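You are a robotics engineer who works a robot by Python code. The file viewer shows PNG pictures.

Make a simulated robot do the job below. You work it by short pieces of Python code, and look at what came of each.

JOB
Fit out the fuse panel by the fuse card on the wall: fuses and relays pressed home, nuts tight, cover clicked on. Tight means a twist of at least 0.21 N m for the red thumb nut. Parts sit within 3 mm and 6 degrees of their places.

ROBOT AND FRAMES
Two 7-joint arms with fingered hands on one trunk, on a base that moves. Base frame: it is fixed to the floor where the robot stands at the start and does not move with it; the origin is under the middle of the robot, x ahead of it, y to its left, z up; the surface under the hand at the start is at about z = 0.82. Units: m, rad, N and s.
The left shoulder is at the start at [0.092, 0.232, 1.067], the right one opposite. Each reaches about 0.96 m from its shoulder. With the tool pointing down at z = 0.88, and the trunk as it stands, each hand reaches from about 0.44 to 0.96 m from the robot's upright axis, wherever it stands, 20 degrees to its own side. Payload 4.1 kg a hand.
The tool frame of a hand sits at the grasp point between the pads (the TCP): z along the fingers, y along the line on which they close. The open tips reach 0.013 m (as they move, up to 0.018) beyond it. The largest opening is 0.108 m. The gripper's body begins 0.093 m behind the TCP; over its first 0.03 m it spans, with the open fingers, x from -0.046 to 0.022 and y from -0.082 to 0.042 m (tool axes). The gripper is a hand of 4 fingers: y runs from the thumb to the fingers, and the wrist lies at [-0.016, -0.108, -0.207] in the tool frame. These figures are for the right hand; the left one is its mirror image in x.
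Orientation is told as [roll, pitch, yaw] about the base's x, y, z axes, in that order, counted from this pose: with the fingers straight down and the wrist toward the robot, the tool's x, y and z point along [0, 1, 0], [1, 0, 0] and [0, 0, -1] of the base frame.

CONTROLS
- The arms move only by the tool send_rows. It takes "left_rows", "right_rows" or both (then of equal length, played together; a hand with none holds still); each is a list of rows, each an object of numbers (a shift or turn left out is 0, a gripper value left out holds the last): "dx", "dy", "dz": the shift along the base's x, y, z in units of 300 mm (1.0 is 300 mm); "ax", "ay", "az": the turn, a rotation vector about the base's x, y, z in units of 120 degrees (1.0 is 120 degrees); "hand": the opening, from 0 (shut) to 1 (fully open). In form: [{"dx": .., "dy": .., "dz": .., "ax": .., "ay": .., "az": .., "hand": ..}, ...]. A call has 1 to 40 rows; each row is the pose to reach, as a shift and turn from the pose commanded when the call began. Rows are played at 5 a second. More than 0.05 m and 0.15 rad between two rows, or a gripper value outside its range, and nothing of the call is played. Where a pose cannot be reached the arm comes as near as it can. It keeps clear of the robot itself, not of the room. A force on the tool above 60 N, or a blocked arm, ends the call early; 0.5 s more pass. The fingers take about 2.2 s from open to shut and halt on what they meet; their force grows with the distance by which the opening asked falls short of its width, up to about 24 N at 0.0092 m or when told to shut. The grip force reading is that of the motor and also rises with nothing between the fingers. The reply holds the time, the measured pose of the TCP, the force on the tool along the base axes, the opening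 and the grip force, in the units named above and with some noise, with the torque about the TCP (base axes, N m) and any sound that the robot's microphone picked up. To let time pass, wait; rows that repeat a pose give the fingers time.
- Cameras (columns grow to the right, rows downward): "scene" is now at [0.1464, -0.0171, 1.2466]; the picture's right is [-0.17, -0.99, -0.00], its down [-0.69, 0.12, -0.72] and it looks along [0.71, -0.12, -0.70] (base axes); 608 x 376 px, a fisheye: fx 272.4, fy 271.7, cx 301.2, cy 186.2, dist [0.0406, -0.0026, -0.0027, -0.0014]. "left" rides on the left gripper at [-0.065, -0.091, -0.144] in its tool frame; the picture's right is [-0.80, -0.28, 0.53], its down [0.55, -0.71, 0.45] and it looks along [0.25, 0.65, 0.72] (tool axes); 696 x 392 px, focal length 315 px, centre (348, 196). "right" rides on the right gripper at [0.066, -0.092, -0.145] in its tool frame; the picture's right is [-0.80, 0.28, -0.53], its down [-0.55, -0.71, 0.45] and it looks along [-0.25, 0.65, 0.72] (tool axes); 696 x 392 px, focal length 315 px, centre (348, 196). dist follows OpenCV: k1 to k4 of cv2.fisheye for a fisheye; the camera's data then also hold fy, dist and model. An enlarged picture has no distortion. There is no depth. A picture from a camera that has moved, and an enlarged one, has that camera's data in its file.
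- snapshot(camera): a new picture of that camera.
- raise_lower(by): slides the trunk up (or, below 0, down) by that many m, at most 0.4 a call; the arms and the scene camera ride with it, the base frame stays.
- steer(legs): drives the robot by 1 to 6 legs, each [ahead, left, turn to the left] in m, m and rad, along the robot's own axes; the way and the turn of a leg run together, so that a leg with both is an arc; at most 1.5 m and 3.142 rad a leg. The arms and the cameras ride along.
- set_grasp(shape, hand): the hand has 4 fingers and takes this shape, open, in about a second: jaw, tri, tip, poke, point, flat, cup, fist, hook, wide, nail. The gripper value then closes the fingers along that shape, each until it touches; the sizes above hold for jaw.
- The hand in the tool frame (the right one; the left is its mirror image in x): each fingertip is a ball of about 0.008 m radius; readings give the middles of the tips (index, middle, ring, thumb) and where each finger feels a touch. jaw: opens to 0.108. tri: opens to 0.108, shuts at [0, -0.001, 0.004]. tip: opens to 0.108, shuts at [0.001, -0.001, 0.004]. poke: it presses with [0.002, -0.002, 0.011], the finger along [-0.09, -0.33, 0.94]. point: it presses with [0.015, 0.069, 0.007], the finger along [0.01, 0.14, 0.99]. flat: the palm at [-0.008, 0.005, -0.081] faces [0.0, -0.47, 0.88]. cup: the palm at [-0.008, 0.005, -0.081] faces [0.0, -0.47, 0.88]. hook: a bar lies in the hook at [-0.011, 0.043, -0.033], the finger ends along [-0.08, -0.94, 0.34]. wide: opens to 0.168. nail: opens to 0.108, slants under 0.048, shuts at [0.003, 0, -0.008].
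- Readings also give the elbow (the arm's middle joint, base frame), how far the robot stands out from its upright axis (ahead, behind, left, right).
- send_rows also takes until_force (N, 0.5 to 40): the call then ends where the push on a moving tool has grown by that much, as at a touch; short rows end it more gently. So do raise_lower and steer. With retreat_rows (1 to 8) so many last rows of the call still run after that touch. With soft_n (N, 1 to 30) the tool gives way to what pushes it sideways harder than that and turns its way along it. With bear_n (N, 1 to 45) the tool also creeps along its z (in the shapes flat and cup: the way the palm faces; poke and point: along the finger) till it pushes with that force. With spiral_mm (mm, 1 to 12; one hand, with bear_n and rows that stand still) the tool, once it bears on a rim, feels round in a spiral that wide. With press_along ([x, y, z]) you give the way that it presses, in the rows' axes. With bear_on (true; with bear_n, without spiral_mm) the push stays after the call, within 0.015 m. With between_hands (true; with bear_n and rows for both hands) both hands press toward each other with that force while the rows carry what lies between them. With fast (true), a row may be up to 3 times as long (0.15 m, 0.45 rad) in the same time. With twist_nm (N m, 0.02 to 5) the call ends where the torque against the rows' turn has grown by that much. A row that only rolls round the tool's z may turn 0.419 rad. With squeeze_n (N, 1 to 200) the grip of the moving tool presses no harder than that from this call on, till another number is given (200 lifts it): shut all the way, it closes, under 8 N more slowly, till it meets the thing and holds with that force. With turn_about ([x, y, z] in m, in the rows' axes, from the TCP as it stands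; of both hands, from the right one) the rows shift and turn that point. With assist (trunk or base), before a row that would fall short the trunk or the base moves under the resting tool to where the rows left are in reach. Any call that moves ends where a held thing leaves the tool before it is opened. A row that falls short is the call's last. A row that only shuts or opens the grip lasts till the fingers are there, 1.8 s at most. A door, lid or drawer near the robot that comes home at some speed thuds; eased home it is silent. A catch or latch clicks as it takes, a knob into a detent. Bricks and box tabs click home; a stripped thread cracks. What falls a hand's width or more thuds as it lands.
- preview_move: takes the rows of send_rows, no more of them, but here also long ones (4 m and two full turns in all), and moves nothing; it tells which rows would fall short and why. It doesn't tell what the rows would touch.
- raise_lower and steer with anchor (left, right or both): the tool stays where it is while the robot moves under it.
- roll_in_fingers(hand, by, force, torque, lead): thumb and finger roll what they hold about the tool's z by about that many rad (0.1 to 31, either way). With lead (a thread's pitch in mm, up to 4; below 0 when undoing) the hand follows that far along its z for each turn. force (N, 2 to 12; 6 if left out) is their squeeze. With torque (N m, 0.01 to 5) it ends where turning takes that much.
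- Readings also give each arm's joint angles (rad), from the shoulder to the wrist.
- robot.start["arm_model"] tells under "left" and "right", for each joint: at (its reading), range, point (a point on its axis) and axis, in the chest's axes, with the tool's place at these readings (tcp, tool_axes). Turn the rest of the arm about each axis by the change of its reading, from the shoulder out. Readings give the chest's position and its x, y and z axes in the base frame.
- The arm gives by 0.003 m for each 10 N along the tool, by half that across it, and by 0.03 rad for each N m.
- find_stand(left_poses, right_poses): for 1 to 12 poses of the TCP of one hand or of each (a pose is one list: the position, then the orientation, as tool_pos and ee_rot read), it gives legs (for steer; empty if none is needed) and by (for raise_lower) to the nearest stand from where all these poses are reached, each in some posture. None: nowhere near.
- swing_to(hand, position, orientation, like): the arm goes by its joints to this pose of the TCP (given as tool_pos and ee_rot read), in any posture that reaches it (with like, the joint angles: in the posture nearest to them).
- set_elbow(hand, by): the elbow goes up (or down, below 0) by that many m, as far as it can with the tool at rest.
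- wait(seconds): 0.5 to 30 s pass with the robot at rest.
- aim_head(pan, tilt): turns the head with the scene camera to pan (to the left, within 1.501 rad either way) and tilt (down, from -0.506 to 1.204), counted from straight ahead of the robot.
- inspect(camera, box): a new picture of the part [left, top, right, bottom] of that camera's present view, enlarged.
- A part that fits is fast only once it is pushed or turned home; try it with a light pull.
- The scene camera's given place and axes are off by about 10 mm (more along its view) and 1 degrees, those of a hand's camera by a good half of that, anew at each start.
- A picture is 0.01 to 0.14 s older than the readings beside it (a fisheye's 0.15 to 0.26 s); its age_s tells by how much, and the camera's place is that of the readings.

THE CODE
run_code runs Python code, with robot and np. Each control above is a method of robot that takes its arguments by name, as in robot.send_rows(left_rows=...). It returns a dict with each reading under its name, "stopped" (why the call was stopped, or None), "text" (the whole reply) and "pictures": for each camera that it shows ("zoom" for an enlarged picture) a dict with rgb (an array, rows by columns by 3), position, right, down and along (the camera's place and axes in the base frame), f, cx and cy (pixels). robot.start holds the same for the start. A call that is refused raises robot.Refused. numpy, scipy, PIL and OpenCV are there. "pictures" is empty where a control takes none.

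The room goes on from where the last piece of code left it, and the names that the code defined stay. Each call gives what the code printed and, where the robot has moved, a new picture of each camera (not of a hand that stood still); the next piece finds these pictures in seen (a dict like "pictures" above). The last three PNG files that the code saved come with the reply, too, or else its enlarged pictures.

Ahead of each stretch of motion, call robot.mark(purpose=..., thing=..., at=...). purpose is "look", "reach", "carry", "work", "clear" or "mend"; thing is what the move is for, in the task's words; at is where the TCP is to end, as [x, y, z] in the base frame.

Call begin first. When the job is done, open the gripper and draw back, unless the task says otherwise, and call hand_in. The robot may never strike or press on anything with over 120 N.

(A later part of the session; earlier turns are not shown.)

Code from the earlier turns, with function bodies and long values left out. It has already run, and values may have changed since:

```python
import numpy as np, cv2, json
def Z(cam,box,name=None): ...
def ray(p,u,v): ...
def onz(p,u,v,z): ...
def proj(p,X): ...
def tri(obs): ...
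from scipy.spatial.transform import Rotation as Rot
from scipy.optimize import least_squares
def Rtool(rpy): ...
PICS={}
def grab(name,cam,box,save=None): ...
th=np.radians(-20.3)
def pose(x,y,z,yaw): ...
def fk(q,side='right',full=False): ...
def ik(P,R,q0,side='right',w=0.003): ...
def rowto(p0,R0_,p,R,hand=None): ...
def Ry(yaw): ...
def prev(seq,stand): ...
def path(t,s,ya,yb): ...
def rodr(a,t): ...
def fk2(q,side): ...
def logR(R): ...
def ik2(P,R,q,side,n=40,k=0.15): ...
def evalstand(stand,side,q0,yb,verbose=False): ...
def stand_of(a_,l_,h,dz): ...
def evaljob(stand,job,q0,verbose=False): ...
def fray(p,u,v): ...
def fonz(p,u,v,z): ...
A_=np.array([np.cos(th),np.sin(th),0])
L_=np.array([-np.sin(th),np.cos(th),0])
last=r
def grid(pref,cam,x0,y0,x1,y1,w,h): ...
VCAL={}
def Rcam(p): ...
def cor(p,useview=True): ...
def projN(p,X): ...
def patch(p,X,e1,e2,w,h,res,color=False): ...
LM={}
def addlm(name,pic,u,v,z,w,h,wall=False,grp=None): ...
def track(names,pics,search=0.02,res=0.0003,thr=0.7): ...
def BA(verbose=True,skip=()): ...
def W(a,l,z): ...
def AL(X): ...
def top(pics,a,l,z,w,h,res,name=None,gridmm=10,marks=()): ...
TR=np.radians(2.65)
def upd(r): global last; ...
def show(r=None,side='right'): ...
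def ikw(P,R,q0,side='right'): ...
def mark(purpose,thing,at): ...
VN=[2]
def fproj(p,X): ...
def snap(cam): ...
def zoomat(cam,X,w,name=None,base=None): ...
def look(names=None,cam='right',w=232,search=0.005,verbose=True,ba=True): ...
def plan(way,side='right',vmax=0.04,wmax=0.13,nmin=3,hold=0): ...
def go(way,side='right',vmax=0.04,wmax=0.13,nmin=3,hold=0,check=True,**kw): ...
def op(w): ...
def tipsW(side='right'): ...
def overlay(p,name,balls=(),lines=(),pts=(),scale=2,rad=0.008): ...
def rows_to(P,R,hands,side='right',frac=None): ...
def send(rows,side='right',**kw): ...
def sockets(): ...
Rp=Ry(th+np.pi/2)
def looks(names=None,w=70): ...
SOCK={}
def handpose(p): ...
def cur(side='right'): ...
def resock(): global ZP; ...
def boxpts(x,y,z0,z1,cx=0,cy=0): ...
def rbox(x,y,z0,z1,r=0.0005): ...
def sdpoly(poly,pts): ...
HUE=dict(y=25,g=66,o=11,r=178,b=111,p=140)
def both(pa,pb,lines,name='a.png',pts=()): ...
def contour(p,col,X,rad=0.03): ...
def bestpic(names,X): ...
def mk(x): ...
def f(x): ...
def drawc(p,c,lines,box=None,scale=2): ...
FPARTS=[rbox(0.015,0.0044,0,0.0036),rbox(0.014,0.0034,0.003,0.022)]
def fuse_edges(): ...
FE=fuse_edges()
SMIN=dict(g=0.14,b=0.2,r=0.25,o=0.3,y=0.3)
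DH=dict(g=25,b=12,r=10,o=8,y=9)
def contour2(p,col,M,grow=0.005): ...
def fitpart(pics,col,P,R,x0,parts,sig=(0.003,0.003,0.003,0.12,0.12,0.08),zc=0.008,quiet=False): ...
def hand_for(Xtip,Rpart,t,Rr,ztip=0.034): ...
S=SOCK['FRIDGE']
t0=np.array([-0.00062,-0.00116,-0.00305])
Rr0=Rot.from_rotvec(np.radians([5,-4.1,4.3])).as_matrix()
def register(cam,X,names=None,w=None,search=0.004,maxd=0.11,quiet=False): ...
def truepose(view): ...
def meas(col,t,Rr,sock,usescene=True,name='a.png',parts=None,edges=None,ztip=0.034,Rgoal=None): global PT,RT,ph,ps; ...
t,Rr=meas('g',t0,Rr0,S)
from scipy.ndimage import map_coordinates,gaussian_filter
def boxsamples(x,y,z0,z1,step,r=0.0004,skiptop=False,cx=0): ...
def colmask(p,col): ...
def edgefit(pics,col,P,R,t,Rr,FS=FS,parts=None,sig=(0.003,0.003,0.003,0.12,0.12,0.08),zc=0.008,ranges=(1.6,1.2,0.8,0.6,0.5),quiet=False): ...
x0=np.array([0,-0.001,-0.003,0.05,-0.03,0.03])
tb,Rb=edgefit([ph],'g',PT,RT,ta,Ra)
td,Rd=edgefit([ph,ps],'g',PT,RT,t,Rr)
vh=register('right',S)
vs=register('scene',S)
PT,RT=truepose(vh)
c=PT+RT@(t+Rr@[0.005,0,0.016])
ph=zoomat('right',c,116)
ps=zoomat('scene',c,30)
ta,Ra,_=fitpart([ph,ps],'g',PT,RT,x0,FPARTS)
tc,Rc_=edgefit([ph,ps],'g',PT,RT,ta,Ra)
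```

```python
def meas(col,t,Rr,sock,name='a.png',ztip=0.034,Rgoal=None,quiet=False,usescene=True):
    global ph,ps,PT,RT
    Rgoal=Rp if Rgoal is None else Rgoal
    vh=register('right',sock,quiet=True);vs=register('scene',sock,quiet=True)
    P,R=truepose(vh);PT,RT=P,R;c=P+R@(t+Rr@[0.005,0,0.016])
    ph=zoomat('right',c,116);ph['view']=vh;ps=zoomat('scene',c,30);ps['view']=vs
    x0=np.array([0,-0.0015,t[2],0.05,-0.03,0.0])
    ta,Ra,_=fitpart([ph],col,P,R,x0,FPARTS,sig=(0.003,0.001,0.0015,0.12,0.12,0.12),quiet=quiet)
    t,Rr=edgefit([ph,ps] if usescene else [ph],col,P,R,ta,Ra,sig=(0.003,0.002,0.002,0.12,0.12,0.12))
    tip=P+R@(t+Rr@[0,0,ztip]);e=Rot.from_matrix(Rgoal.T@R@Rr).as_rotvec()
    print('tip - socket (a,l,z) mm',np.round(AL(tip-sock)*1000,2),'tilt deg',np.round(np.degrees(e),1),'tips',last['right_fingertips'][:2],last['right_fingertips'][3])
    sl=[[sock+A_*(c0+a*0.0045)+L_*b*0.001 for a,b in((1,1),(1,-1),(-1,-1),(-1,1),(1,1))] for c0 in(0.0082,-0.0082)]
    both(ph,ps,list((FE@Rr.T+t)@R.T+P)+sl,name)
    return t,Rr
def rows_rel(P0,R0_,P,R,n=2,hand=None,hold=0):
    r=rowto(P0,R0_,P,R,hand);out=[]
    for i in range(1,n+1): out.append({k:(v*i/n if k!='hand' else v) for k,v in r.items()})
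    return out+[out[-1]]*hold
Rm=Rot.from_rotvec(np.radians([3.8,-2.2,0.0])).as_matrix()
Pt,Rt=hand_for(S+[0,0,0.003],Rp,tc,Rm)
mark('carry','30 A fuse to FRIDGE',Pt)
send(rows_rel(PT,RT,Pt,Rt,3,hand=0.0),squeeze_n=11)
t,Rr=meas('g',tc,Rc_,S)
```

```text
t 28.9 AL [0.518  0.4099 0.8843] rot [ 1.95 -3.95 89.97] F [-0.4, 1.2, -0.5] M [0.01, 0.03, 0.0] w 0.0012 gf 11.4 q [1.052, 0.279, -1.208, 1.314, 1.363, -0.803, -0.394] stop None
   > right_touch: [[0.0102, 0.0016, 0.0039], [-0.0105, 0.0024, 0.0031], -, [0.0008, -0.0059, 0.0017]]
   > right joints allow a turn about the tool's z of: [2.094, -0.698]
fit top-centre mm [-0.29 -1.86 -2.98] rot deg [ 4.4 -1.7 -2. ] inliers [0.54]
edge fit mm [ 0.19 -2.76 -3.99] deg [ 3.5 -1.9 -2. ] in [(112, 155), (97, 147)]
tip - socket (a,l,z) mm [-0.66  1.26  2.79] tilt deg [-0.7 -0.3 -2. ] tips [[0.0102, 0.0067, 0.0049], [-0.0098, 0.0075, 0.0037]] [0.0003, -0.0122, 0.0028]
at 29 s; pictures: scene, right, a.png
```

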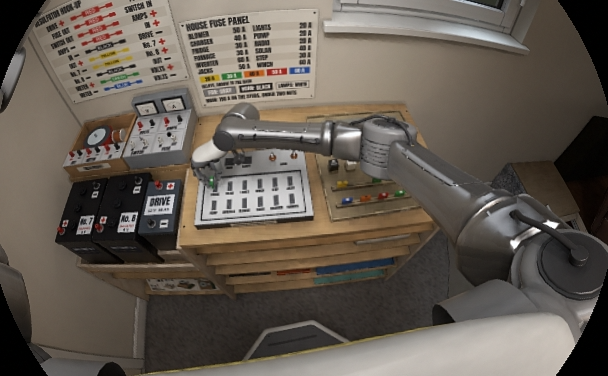

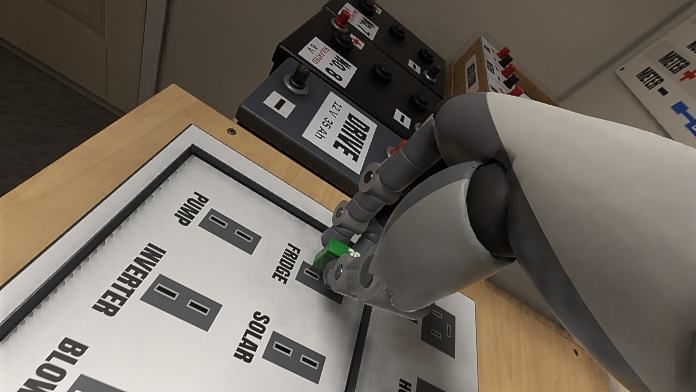

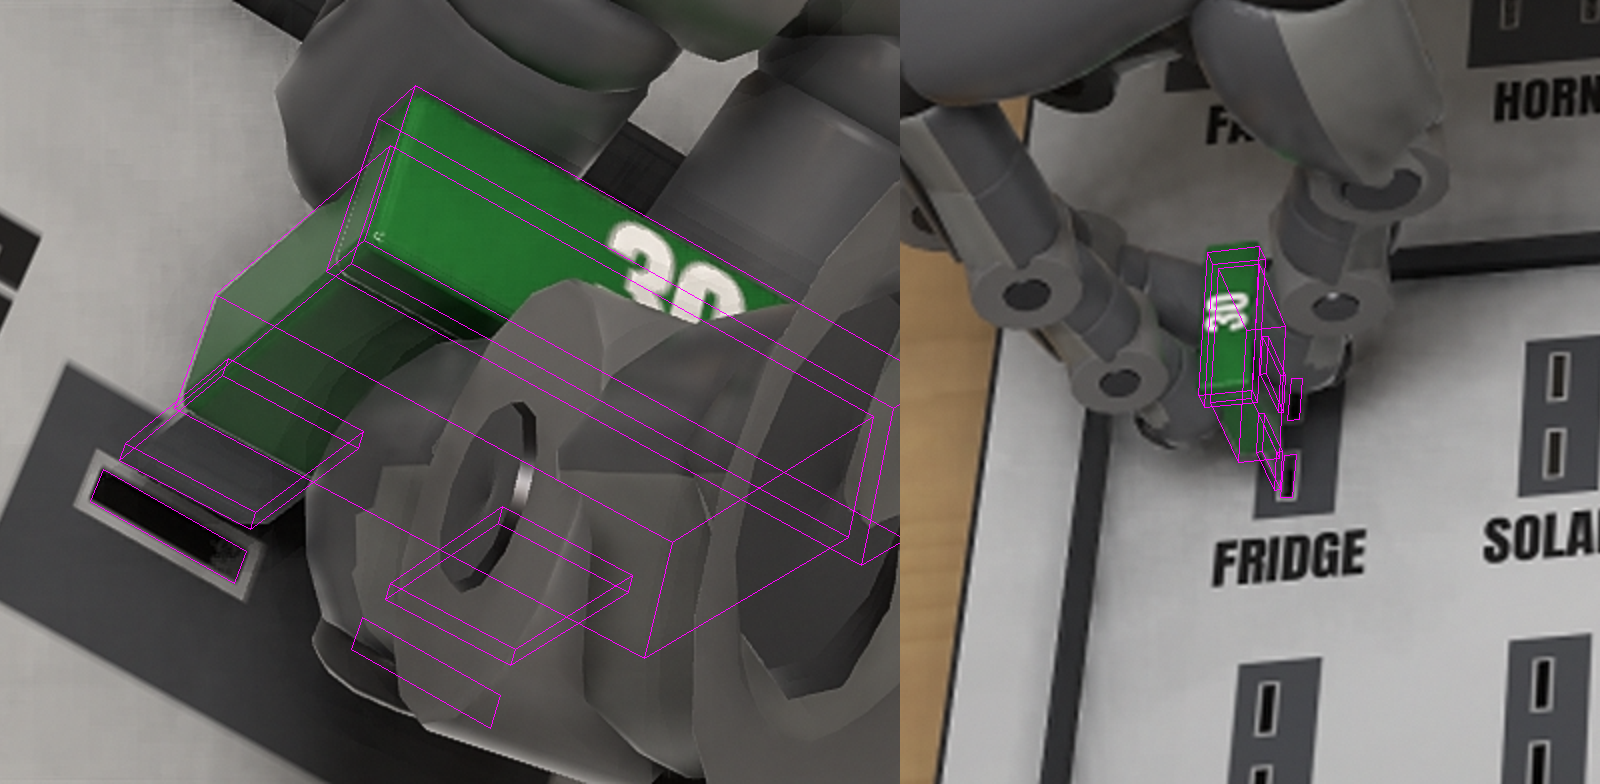

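```python
def descend(P0,R0_,P1,R1,depths,**kw):
    rows=[rowto(P0,R0_,P1-[0,0,d],R1) for d in depths]
    return send(rows,**kw)
Pt,Rt=hand_for(S+[0,0,0.002],Rp,t,Rr)
Pt=Pt+0.0003*L_
mark('work','30 A fuse into FRIDGE',Pt-[0,0,0.014])
descend(PT,RT,Pt,Rt,[0,0.001,0.003,0.005,0.007,0.009,0.011,0.013,0.015],until_force=5)
t,Rr=meas('g',t,Rr,S)
```

```text
t 31.0 AL [0.5181 0.4087 0.878 ] rot [ 2.18 -3.09 87.91] F [-0.7, 0.8, -1.5] M [0.04, 0.01, 0.01] w 0.0012 gf 11.8 q [1.045, 0.274, -1.218, 1.309, 1.321, -0.798, -0.339] stop stopped in row 8 (right hand): the force on the tool changed by as much as was asked; the commanded pose now lies on the row's line, as far along as the tool got
   > right_touch: [[0.01, 0.0004, 0.0043], [-0.0099, 0.003, 0.0027], -, [0.0011, -0.0058, 0.0028]]
   > right joints allow a turn about the tool's z of: [2.094, -0.698]
   > stopped in row 8 (right hand): the force on the tool changed by as much as was asked; the commanded pose now lies on the row's line, as far along as the tool got
fit top-centre mm [-0.49 -2.   -2.69] rot deg [ 3.8 -0.5 -2.1] inliers [0.54]
edge fit mm [-0.16 -2.55 -3.32] deg [ 3.4 -0.5 -2.5] in [(107, 156), (120, 158)]
tip - socket (a,l,z) mm [-0.33 -0.18 -5.17] tilt deg [ 0.1  1.5 -0.4] tips [[0.0099, 0.0059, 0.0044], [-0.0098, 0.0075, 0.0037]] [-0.0003, -0.012, 0.0028]
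at 31 s; pictures: scene, right, a.png
```

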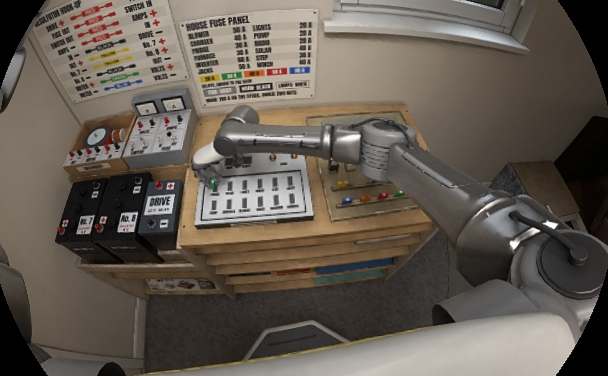

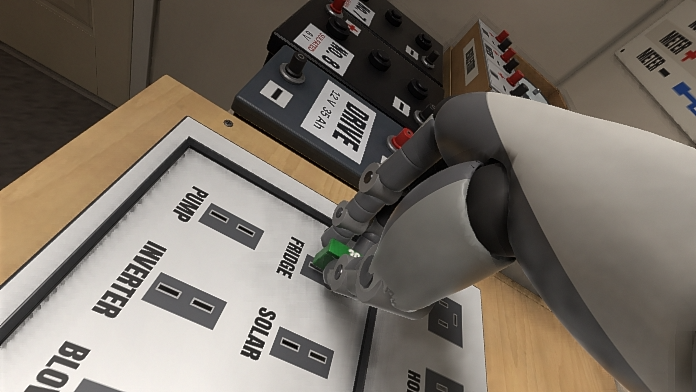

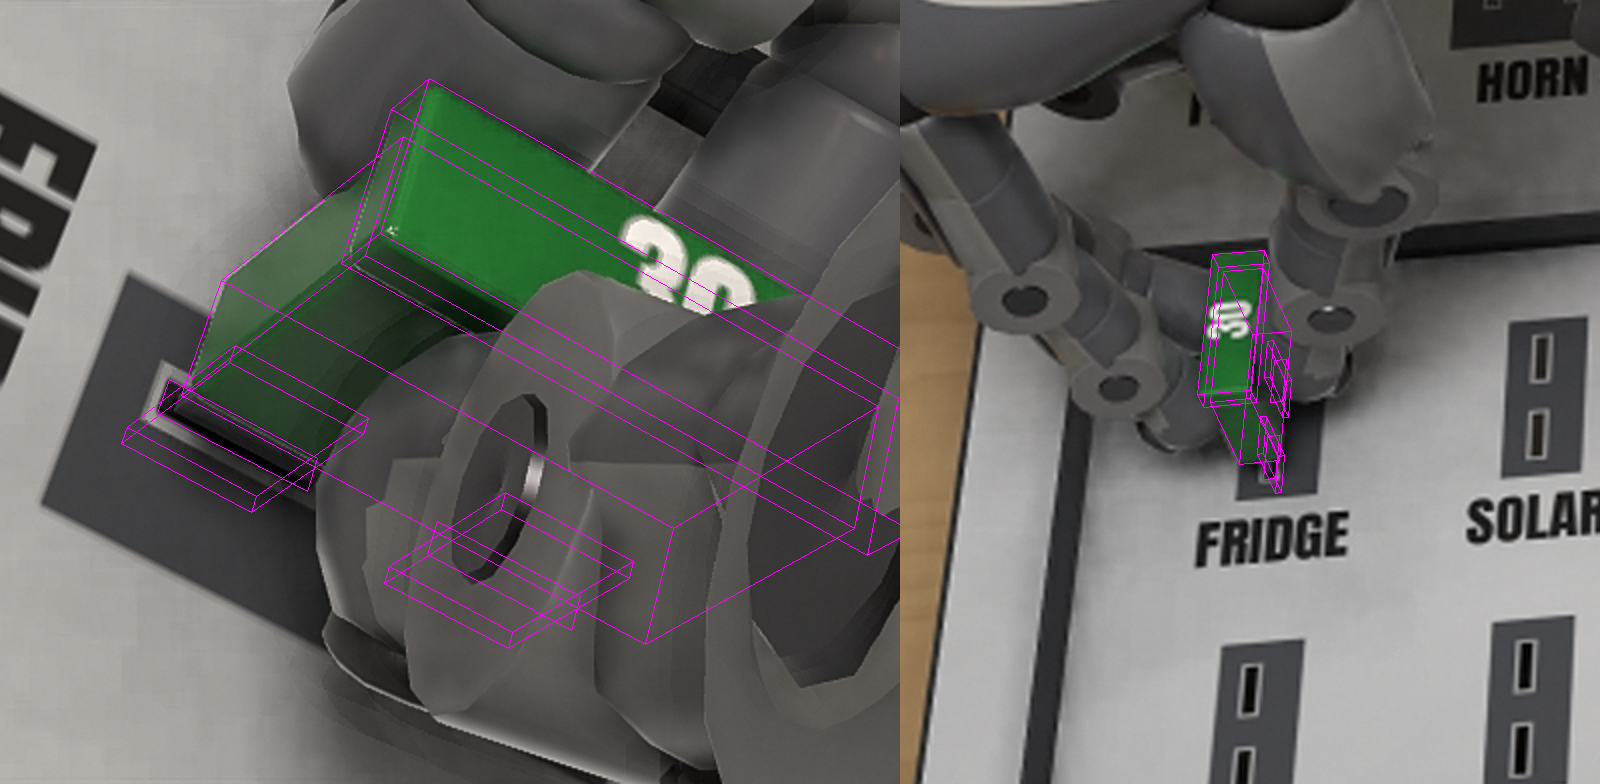

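```python
mark('work','30 A fuse into FRIDGE',PT-[0,0,0.007])
rows=[dict(dz=-d/0.3,hand=0.0) for d in (0.0,0.002,0.004,0.006,0.008,0.010,0.012,0.014,0.016)]
send(rows,until_force=22,squeeze_n=24)
t,Rr=meas('g',t,Rr,S)
```

```text
t 33.3 AL [0.5201 0.4118 0.8685] rot [ 1.95 -3.27 87.68] F [1.9, -1.3, 11.0] M [-0.09, -0.01, -0.17] w 0.0 gf 24.1 q [1.037, 0.258, -1.218, 1.276, 1.323, -0.784, -0.365] stop None
   > right_touch: [[0.0133, -0.0002, 0.0036], [-0.0072, 0.0017, 0.0032], -, [0.0015, -0.0057, 0.0034]]
   > right joints allow a turn about the tool's z of: [2.094, -0.698]
   > heard: snap
fit top-centre mm [ 0.26 -0.75 -3.48] rot deg [ 5.2  1.1 -3.2] inliers [0.49]
edge fit mm [ 1.1  -2.4  -5.55] deg [ 3.7  0.4 -2.8] in [(101, 152), (103, 151)]
tip - socket (a,l,z) mm [ -0.46   0.25 -12.39] tilt deg [ 0.3  2.1 -0.6] tips [[0.0128, 0.0051, 0.0049], [-0.0068, 0.0061, 0.0037]] [0.0009, -0.0104, 0.0027]
at 33 s; pictures: scene, right, a.png
```

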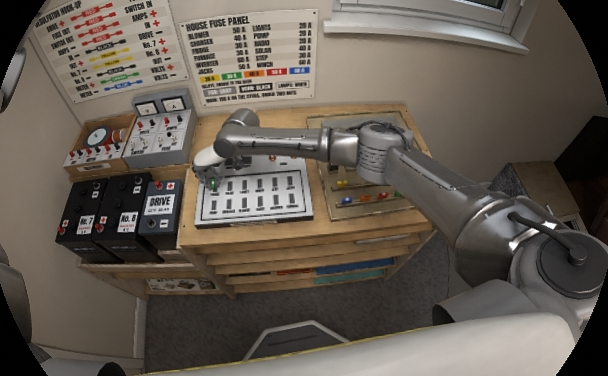

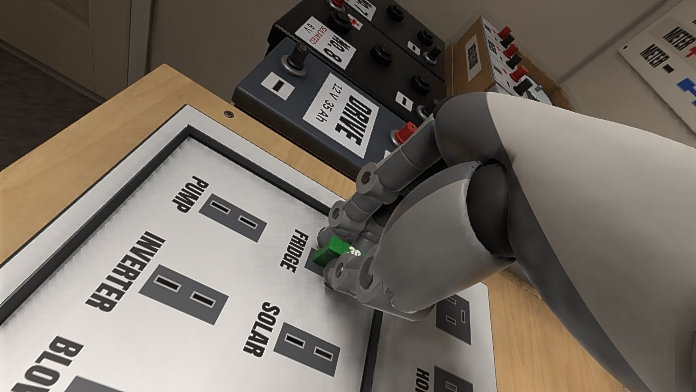

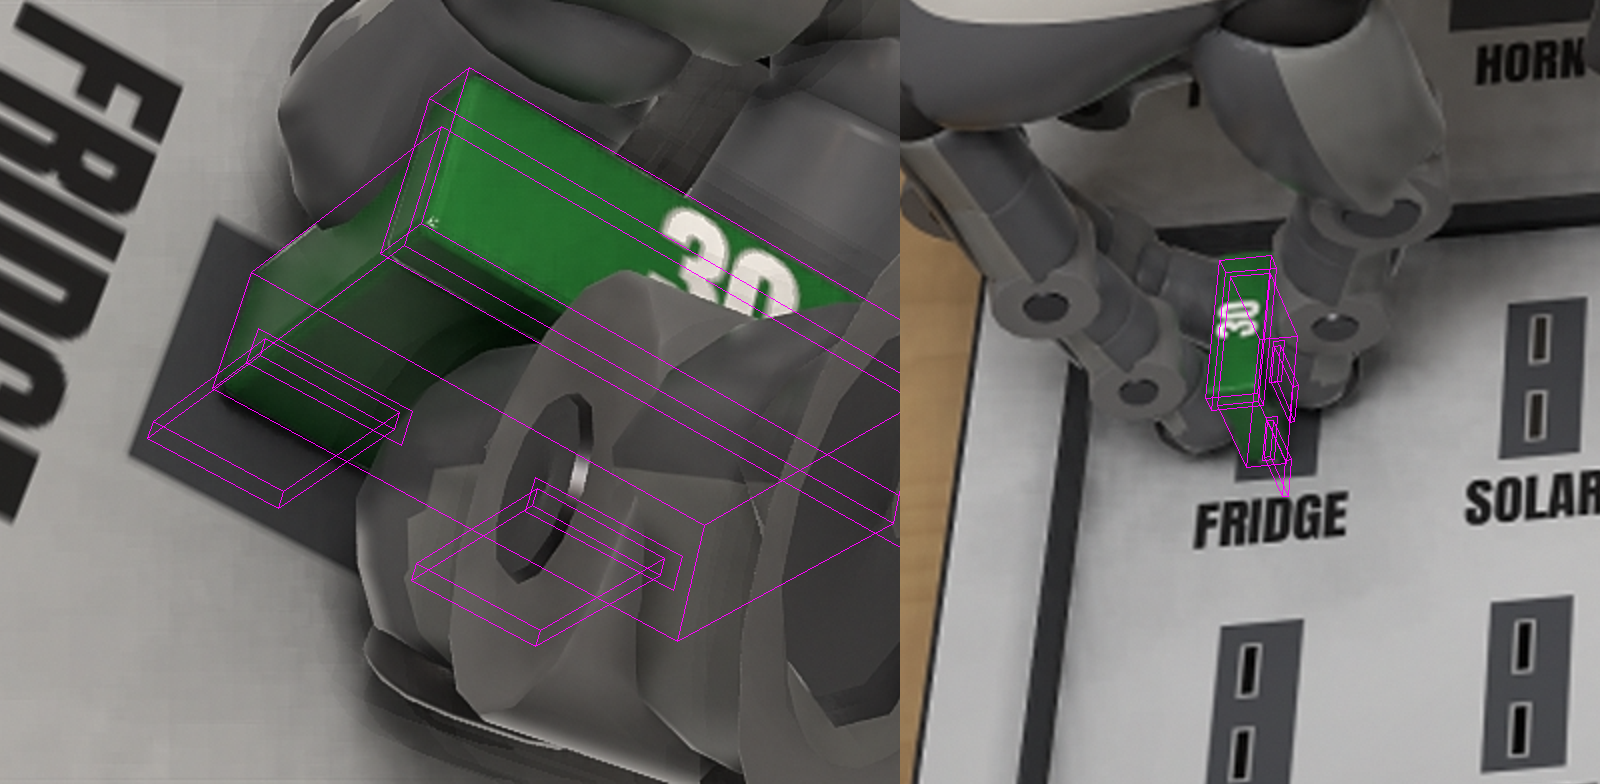

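```python
mark('work','30 A fuse in FRIDGE',PT+[0,0,0.002])
rows=[dict(dz=d/0.3,hand=0.0) for d in (0.003,0.006,0.008,0.009)]
send(rows,until_force=14,squeeze_n=12)
t,Rr=meas('g',t,Rr,S)
```

```text
t 34.6 AL [0.519  0.4101 0.8708] rot [ 2.06 -3.15 87.85] F [-1.1, 0.3, -4.7] M [-0.01, -0.04, -0.05] w 0.0006 gf 12.1 q [1.035, 0.264, -1.218, 1.288, 1.321, -0.791, -0.358] stop None
   > right_touch: [[0.0108, 0.0013, 0.005], [-0.0098, 0.0015, 0.0041], -, [0.0007, -0.0059, 0.0028]]
   > right joints allow a turn about the tool's z of: [2.094, -0.698]
fit top-centre mm [ 0.16 -1.86 -4.3 ] rot deg [ 3.8 -0.2 -2.2] inliers [0.51]
edge fit mm [ 0.58 -2.6  -5.07] deg [ 2.8 -0.8 -2. ] in [(117, 157), (118, 154)]
tip - socket (a,l,z) mm [ -0.57  -0.   -11.76] tilt deg [-0.4  1.2  0.1] tips [[0.0102, 0.0052, 0.005], [-0.0105, 0.0073, 0.0035]] [-0.0001, -0.0119, 0.0029]
at 35 s; pictures: scene, a.png
```

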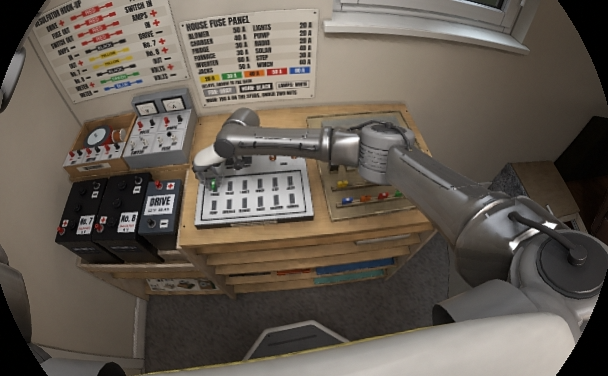

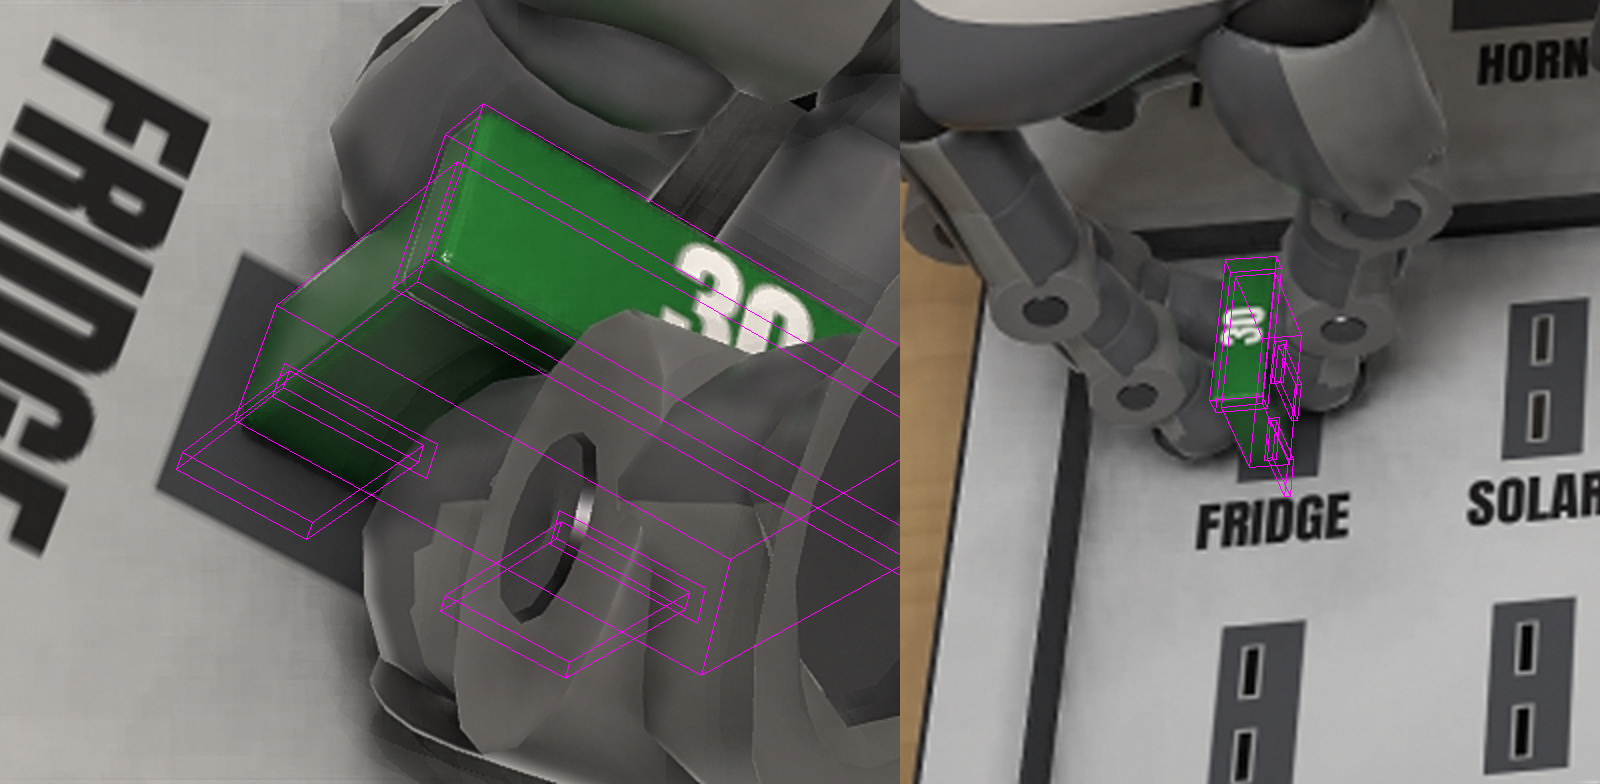

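```python
Rg=Ry(th+TR)
def release(thing,w=0.024,up=0.035):
    P,R=cur();mark('clear',thing,P+[0,0,up])
    rows=[dict(dz=-0.001/0.3,hand=op(w*0.7)),dict(dz=0.0,hand=op(w)),dict(dz=0.2*up/0.3,hand=op(w)),dict(dz=0.6*up/0.3,hand=op(w)),dict(dz=up/0.3,hand=op(w))]
    return send(rows)
def reach_fuse(k,thing):
    X=LM[k]['X'];G=X+Rg@[0,0.0022,0]+[0,0,-0.004];P,R=cur()
    mark('reach',thing,G)
    d=(G-P)*[1,1,0];n=d/np.linalg.norm(d)
    y0=Rot.from_matrix(R@Ry(th).T).as_rotvec()[2]
    go([(np.r_[(P+0.04*n)[:2],0.925],Ry(th+y0+(TR-y0)*0.12),op(0.028)),(np.r_[(G-0.03*n)[:2],0.915],Ry(th+TR+(y0-TR)*0.05),None),(G+[0,0,0.022],Rg,None,0.025),(G,Rg,None,0.012)])
    v=register('right',X,maxd=0.13);P,R=truepose(v)
    print('grasp error tool mm',np.round(R.T@(G-P)*1000,2));return G,P,R
release('30 A fuse in FRIDGE')
G,PT,RT=reach_fuse('f1','40 A fuse for SOLAR')
p=zoomat('right',LM['f1']['X'],190,'a.png');p=zoomat('scene',SOCK['FRIDGE'],40,'b.png')
```

```text
t 36.1 AL [0.5186 0.41   0.9051] rot [ 2.12 -3.27 87.85] F [0.0, -0.5, 0.6] M [0.02, 0.0, -0.01] w 0.0246 gf 0.2 q [1.066, 0.3, -1.196, 1.372, 1.309, -0.834, -0.288] stop None
   > right joints allow a turn about the tool's z of: [2.269, -0.698]
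t 40.5 AL [ 0.4361 -0.0346  0.8582] rot [0.4  0.34 2.82] F [0.3, 0.0, 0.2] M [0.01, -0.01, -0.04] w 0.0277 gf 0.0 q [0.162, 0.976, -0.848, 2.15, 0.122, -1.161, 1.225] stop None
   > right joints allow a turn about the tool's z of: [1.047, -1.222]
right19 4 marks [ 0.2  1.6 -1.4 -1.1  0.5  0.3] rms mm 0.06
grasp error tool mm [ 3.14  0.36 -0.51]
at 40 s; pictures: scene, right, a.png, b.png
```

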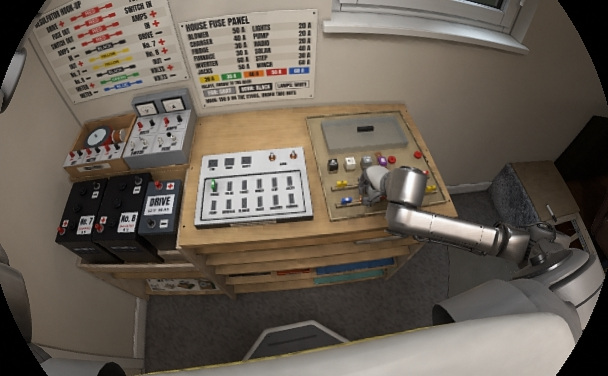

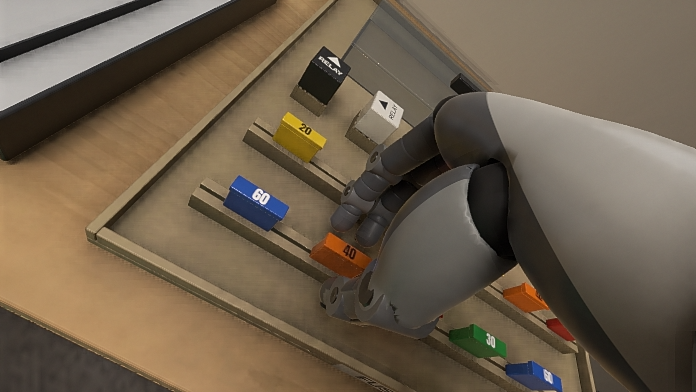

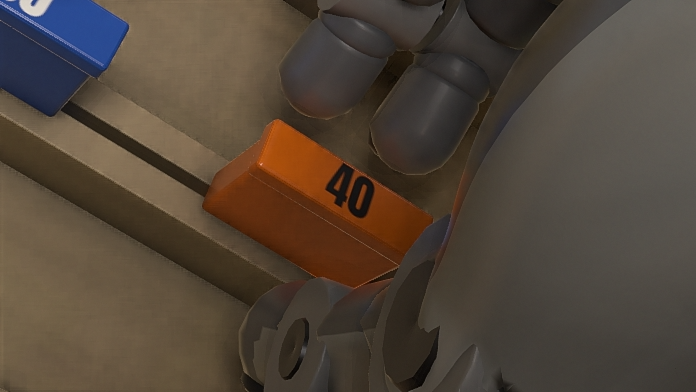

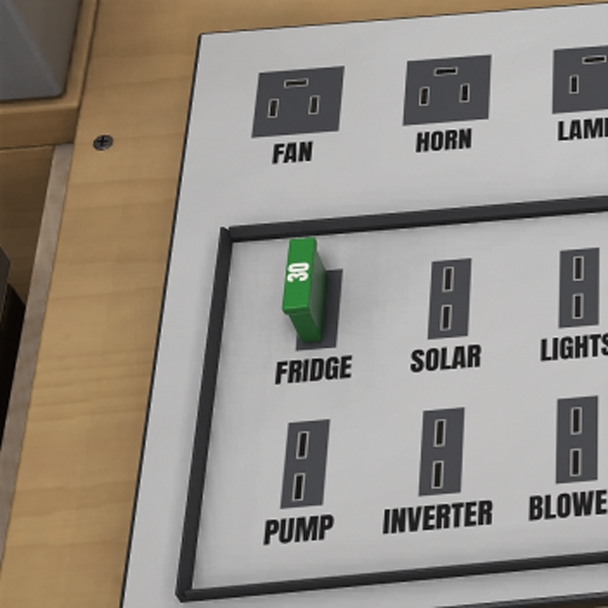

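```python
def grip(k,thing,G,P,R,sq=11):
    mark('reach',thing,G)
    Gc=P+(G-P)*0.8
    r=rowto(P,R,Gc,Rg);send([dict(r,hand=op(0.019)),dict(r,hand=0.0)],squeeze_n=sq)
    LM[k]['gone']=True
    ok=last['right_grip_force']>6 and 'right_touch' in last['text']
    if not ok: raise RuntimeError('no grip')
TN=np.array([0.0002,-0.0025,-0.004]);RN=Rot.from_rotvec(np.radians([2.5,-1,-1])).as_matrix()
CARRYB=np.array([0,-0.0015,0.])
def carry_fuse(sock,thing,col,hover=0.006):
    S=SOCK[sock];P,R=cur();Pt,Rt=hand_for(S+[0,0,hover],Rp,TN,RN);Pc=Pt+W(*CARRYB)
    mark('carry',thing,Pt)
    d=(Pt-P)*[1,1,0];n=d/np.linalg.norm(d)
    go([(P+[0,0,0.02],R,None,0.011),(np.r_[(P+0.03*n)[:2],0.922],Ry(th+TR+0.12),None),(np.r_[(Pc-0.03*n)[:2],0.925],Ry(th+np.pi/2-0.1),None),(Pc+[0,0,0.016],Rt,None,0.022),(Pc,Rt,None,0.008)])
    t,Rr=meas(col,TN,RN,S);print('hand error',np.round(AL(PT-Pt)*1000,2));return t,Rr
grip('f1','40 A fuse for SOLAR',G,PT,RT)
t,Rr=carry_fuse('SOLAR','40 A fuse to SOLAR','o')
```

```text
t 42.5 AL [ 0.4377 -0.0334  0.8581] rot [-0.11 -0.06  2.77] F [2.5, -0.2, 0.2] M [0.01, -0.04, -0.03] w 0.0018 gf 11.0 q [0.166, 0.967, -0.852, 2.15, 0.108, -1.175, 1.225] stop None
   > right_touch: [[0.0102, 0.0023, 0.004], [-0.0081, 0.003, 0.0044], -, [0.0021, -0.0065, 0.0018]]
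   > right joints allow a turn about the tool's z of: [1.047, -1.222]
t 47.7 AL [0.5171 0.3639 0.8876] rot [ 0.8  -2.41 88.94] F [0.4, -0.3, -0.5] M [0.02, 0.01, -0.01] w 0.0022 gf 10.6 q [1.047, 0.408, -1.262, 1.463, 1.325, -0.778, -0.307] stop None
   > right_touch: [[0.0084, 0.0021, 0.0048], [-0.0094, 0.002, 0.0032], -, [0.0018, -0.006, 0.0021]]
   > right joints allow a turn about the tool's z of: [2.443, -1.047]
fit top-centre mm [ 1.06 -1.63 -3.03] rot deg [ 3.9 -1.1 -1.6] inliers [0.57]
edge fit mm [ 0.99 -1.38 -2.4 ] deg [ 3.7 -1.2 -1.8] in [(120, 167), (131, 174)]
tip - socket (a,l,z) mm [-1.52  0.54  3.44] tilt deg [ 1.1 -0.3 -0.7] tips [[0.0103, 0.0075, 0.0052], [-0.0092, 0.0079, 0.0037]] [0.0012, -0.0119, 0.0028]
hand error [-0.91 -0.03 -1.04]
at 48 s; pictures: scene, right, a.png
```

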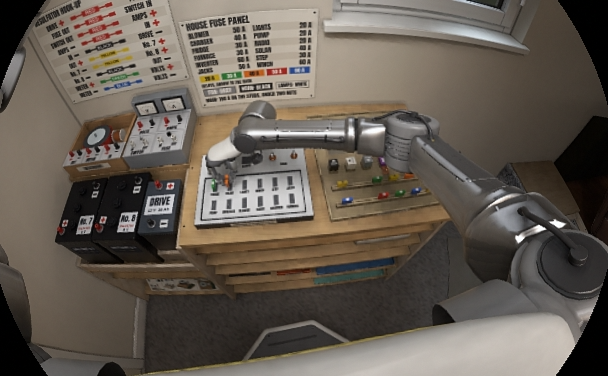

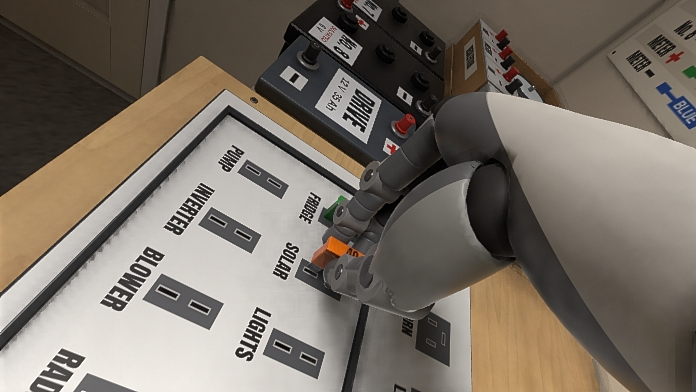

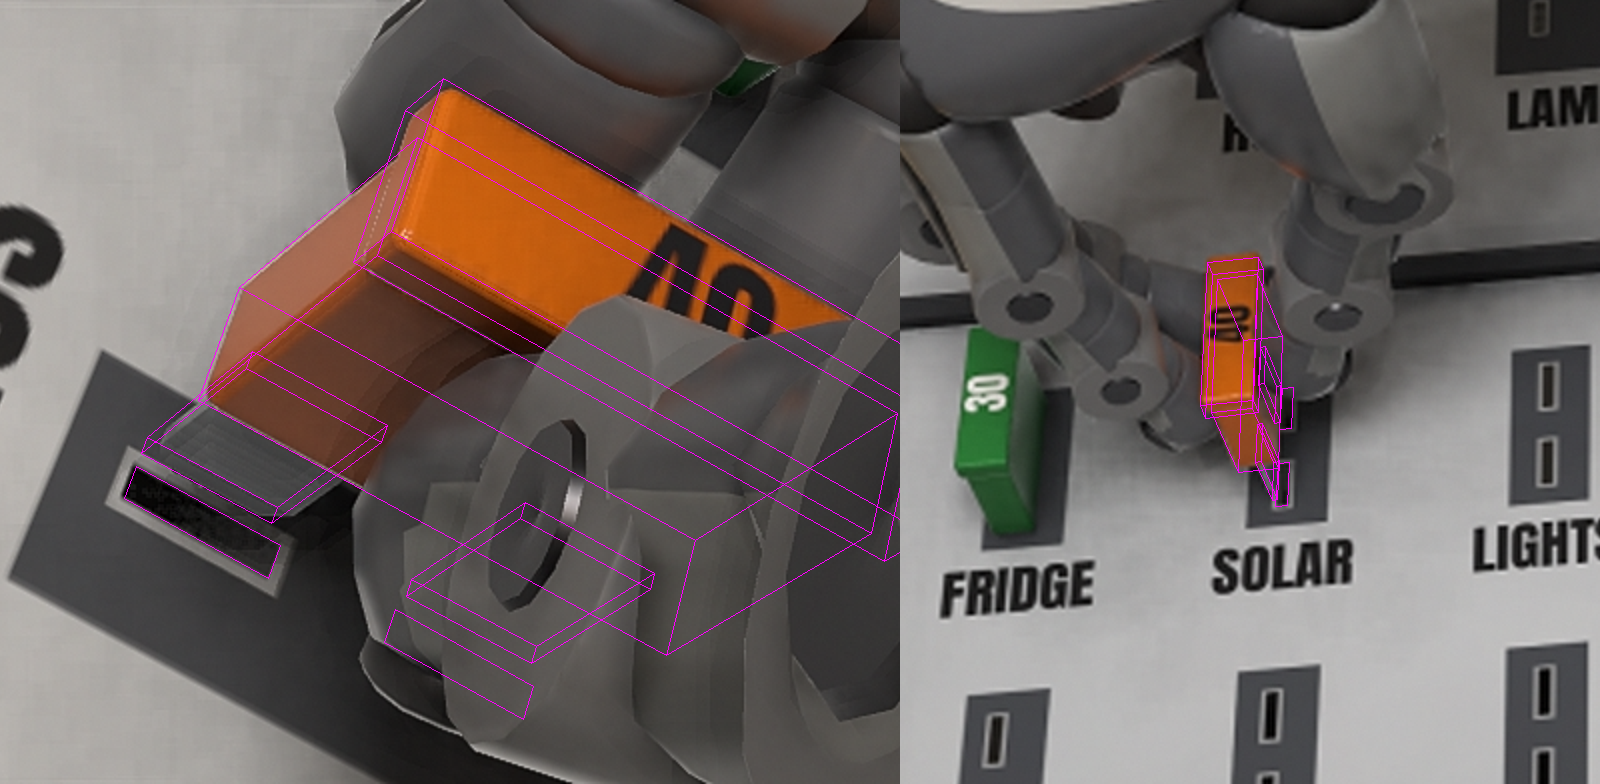

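```python
def enter_fuse(sock,thing,col,t,Rr):
    S=SOCK[sock]
    Pt,Rt=hand_for(S+[0,0,0.0015]-0.0004*A_,Rp,t,Rr)
    Pt[2]=min(Pt[2],PT[2]);Pt[:2]=PT[:2]+(Pt-PT)[:2]*0.85
    mark('work',thing,Pt-[0,0,0.0135])
    descend(PT,RT,Pt,Rt,[0,0.002,0.004,0.006,0.008,0.010],until_force=5)
    t,Rr=meas(col,t,Rr,S,quiet=True)
    return t,Rr,(PT+RT@(t+Rr@[0,0,0.034])-S)[2]
def press_fuse(sock,thing,col,t,Rr,dep):
    S=SOCK[sock];left=0.012+dep
    mark('work',thing,PT-[0,0,left])
    ds=np.linspace(0,left+0.009,7)[1:]
    r=send([dict(dz=float(-d/0.3),hand=0.0) for d in ds],until_force=22,squeeze_n=22)
    return 'snap' in r['text']
def pull(thing,f=3.0,sq=12):
    Fz=last['right_ft_force'][2];d=(Fz+f)*0.00056
    P,R=cur();mark('work',thing,P+[0,0,0.002])
    return send([dict(dz=d*k/0.3,hand=0.0) for k in (0.4,0.8,1.0)],squeeze_n=sq)
t,Rr,dep=enter_fuse('SOLAR','40 A fuse into SOLAR','o',t,Rr)
if dep<-0.003:
    if press_fuse('SOLAR','40 A fuse into SOLAR','o',t,Rr,dep):
        pull('40 A fuse in SOLAR');t,Rr=meas('o',t,Rr,SOCK['SOLAR'],quiet=True)
```

```text
t 49.4 AL [0.5185 0.362  0.8783] rot [ 1.38 -3.61 88.42] F [0.5, 0.5, 3.1] M [0.0, 0.01, -0.01] w 0.0023 gf 10.6 q [1.026, 0.401, -1.255, 1.436, 1.34, -0.756, -0.34] stop None
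   > right_touch: [[0.0102, 0.0015, 0.0039], [-0.0094, 0.0017, 0.0023], -, [0.0011, -0.0047, 0.0025]]
   > right joints allow a turn about the tool's z of: [2.443, -1.047]
edge fit mm [ 1.59 -2.04 -3.88] deg [ 3.  -2.  -1.8] in [(126, 170), (127, 169)]
tip - socket (a,l,z) mm [-0.52 -0.03 -5.69] tilt deg [-0.8 -0.7 -0.2] tips [[0.0103, 0.0075, 0.0052], [-0.0092, 0.0079, 0.0037]] [0.0001, -0.0106, 0.0025]
t 51.1 AL [0.5187 0.3638 0.8692] rot [ 1.2  -3.78 88.31] F [0.9, -2.1, 19.1] M [-0.01, 0.04, -0.06] w 0.0012 gf 22.3 q [1.019, 0.386, -1.255, 1.403, 1.346, -0.745, -0.365] stop None
   > right_touch: [[0.0115, 0.0021, 0.0042], [-0.0093, 0.002, 0.0034], -, [0.0012, -0.0061, 0.0026]]
   > right joints allow a turn about the tool's z of: [2.269, -0.873]
   > heard: snap
t 52.2 AL [0.5186 0.3629 0.87  ] rot [ 1.49 -3.55 88.42] F [3.3, 1.7, -3.7] M [0.09, -0.04, -0.03] w 0.0003 gf 12.0 q [1.018, 0.396, -1.253, 1.429, 1.335, -0.754, -0.346] stop None
   > right_touch: [[0.0105, 0.0018, 0.0042], [-0.0105, 0.0027, 0.0032], -, [0.0007, -0.0047, 0.0024]]
   > right joints allow a turn about the tool's z of: [2.443, -1.047]
edge fit mm [ 1.43 -1.85 -3.36] deg [ 2.1 -1.9 -2.4] in [(131, 166), (137, 168)]
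tip - socket (a,l,z) mm [ -0.39   0.42 -12.46] tilt deg [-1.6 -0.7 -0.7] tips [[0.0109, 0.0076, 0.0052], [-0.0104, 0.0086, 0.0038]] [0.0001, -0.0106, 0.0025]
at 52 s; pictures: scene, right, a.png
```

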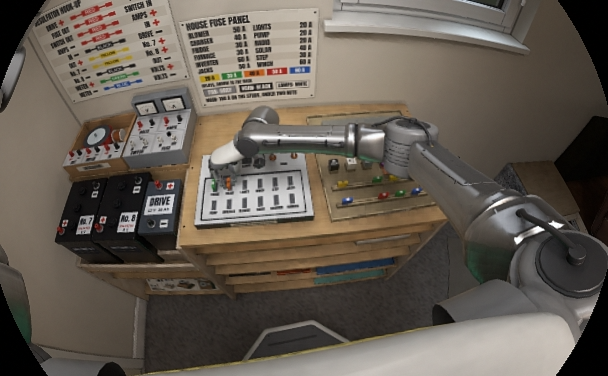

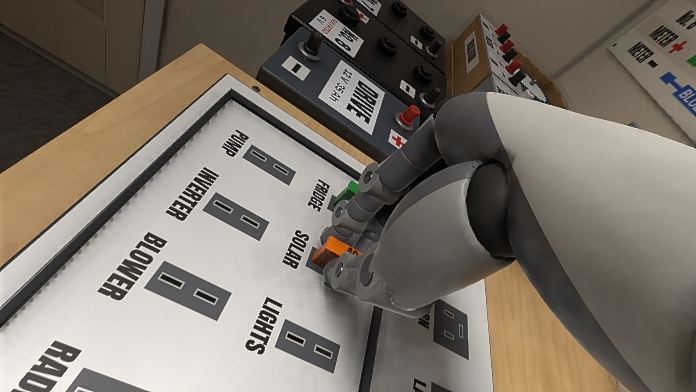

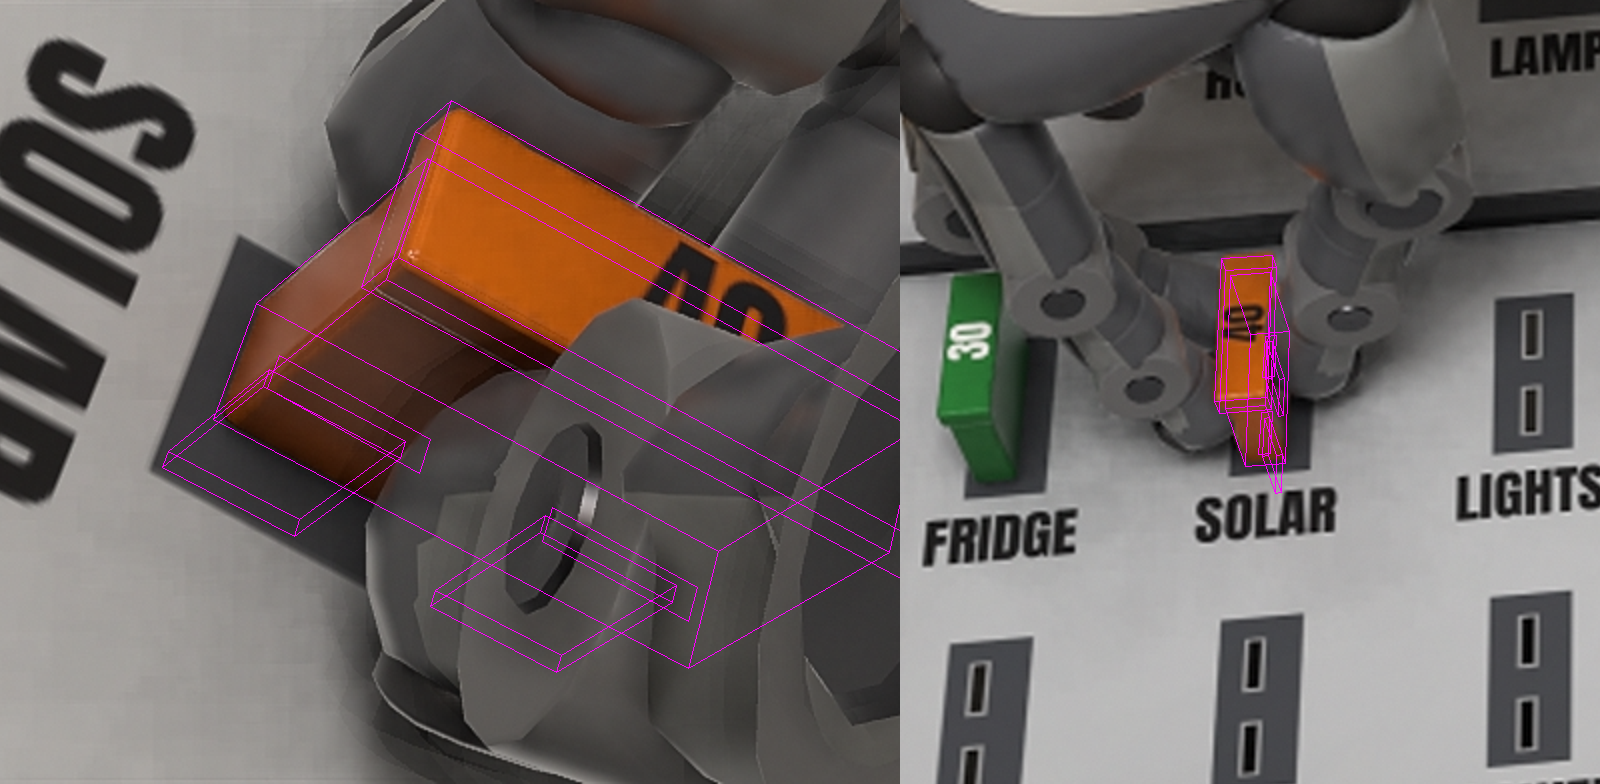

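```python
REACHB=np.array([0,0.002,0.])
def reach_fuse(k,thing):
    X=LM[k]['X'];G0=X+Rg@[0,0.0022,0]+[0,0,-0.004];G=G0+W(*REACHB);P,R=cur()
    mark('reach',thing,G0)
    d=(G-P)*[1,1,0];n=d/np.linalg.norm(d)
    y0=Rot.from_matrix(R@Ry(th).T).as_rotvec()[2]
    go([(np.r_[(P+0.04*n)[:2],0.92],Ry(th+y0+(TR-y0)*0.12),op(0.028)),(np.r_[(G-0.03*n)[:2],0.912],Ry(th+TR+(y0-TR)*0.05),None),(G+[0,0,0.022],Rg,None,0.025),(G,Rg,None,0.012)])
    v=register('right',X,maxd=0.15);P,R=truepose(v)
    e=R.T@(G0-P);print('grasp error tool mm',np.round(e*1000,2))
    if np.abs(e).max()>0.006: raise RuntimeError('off')
    return G0,P,R
TN=np.array([0.0008,-0.002,-0.0035]);RN=Rot.from_rotvec(np.radians([3.2,-1.2,-1.8])).as_matrix()
CARRYB=np.array([0.0005,-0.0015,0.0005])
def fetch(k,sock,amp,col):
    G,P,R=reach_fuse(k,f'{amp} A fuse for {sock}')
    grip(k,f'{amp} A fuse for {sock}',G,P,R)
    return carry_fuse(sock,f'{amp} A fuse to {sock}',col)
def seat(sock,amp,col,t,Rr):
    t,Rr,dep=enter_fuse(sock,f'{amp} A fuse into {sock}',col,t,Rr)
    if dep>-0.003: raise RuntimeError('not entered')
    if not press_fuse(sock,f'{amp} A fuse into {sock}',col,t,Rr,dep): raise RuntimeError('no snap')
    pull(f'{amp} A fuse in {sock}');t,Rr=meas(col,t,Rr,SOCK[sock],quiet=True,name='b.png')
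    dep=(PT+RT@(t+Rr@[0,0,0.034])-SOCK[sock])[2]
    if dep>-0.0108: raise RuntimeError('not flush')
    release(f'{amp} A fuse in {sock}',w=0.022)
release('40 A fuse in SOLAR',w=0.022)
t,Rr=fetch('b0','LIGHTS',20,'y')
```

```text
t 53.9 AL [0.5185 0.3622 0.9085] rot [ 1.38 -3.55 88.42] F [-0.4, -0.1, -0.2] M [0.0, 0.0, -0.01] w 0.0238 gf 0.1 q [1.054, 0.431, -1.229, 1.501, 1.333, -0.798, -0.288] stop None
   > right joints allow a turn about the tool's z of: [2.618, -1.047]
t 58.2 AL [0.4939 0.0285 0.8587] rot [0.06 0.   2.82] F [-0.9, 0.3, -1.6] M [0.01, -0.01, 0.01] w 0.0284 gf 0.0 q [0.377, 0.84, -0.953, 2.012, 0.159, -1.237, 1.248] stop None
   > right joints allow a turn about the tool's z of: [1.047, -1.222]
right26 2 marks [-0.6 -0.5  0.4  0.1  0.2  0.2] rms mm 0.03
grasp error tool mm [-2.1   0.68  0.  ]
t 60.3 AL [0.4953 0.0256 0.8573] rot [ 0.23 -0.11  2.31] F [0.2, 0.9, 0.7] M [-0.03, -0.02, -0.02] w 0.0044 gf 11.0 q [0.375, 0.84, -0.949, 2.011, 0.161, -1.237, 1.251] stop None
   > right_touch: [[0.0084, 0.0032, 0.0028], [-0.0103, 0.0026, 0.0036], -, [0.0014, -0.0053, 0.0029]]
   > right joints allow a turn about the tool's z of: [1.047, -1.222]
t 65.5 AL [0.5201 0.3167 0.8895] rot [ 1.09 -2.98 88.31] F [-0.1, 0.1, 0.5] M [0.01, 0.0, 0.02] w 0.0034 gf 11.2 q [1.019, 0.517, -1.258, 1.548, 1.358, -0.761, -0.332] stop None
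   > right_touch: [[0.0098, 0.0029, 0.0033], [-0.0091, 0.0028, 0.0032], -, [0.0009, -0.0055, 0.0027]]
   > right joints allow a turn about the tool's z of: [2.618, -1.396]
fit top-centre mm [ 0.41 -0.71 -3.87] rot deg [ 3.9 -0.8  2.2] inliers [0.52]
edge fit mm [ 0.32 -0.46 -3.26] deg [ 3.7 -0.7  1.8] in [(116, 160), (121, 167)]
tip - socket (a,l,z) mm [1.23 1.36 6.13] tilt deg [0.5 0.5 3.5] tips [[0.0096, 0.0095, 0.0042], [-0.0091, 0.0082, 0.0048]] [0.0006, -0.0105, 0.0026]
hand error [1.01 0.1  0.29]
at 66 s; pictures: scene, right, a.png
```

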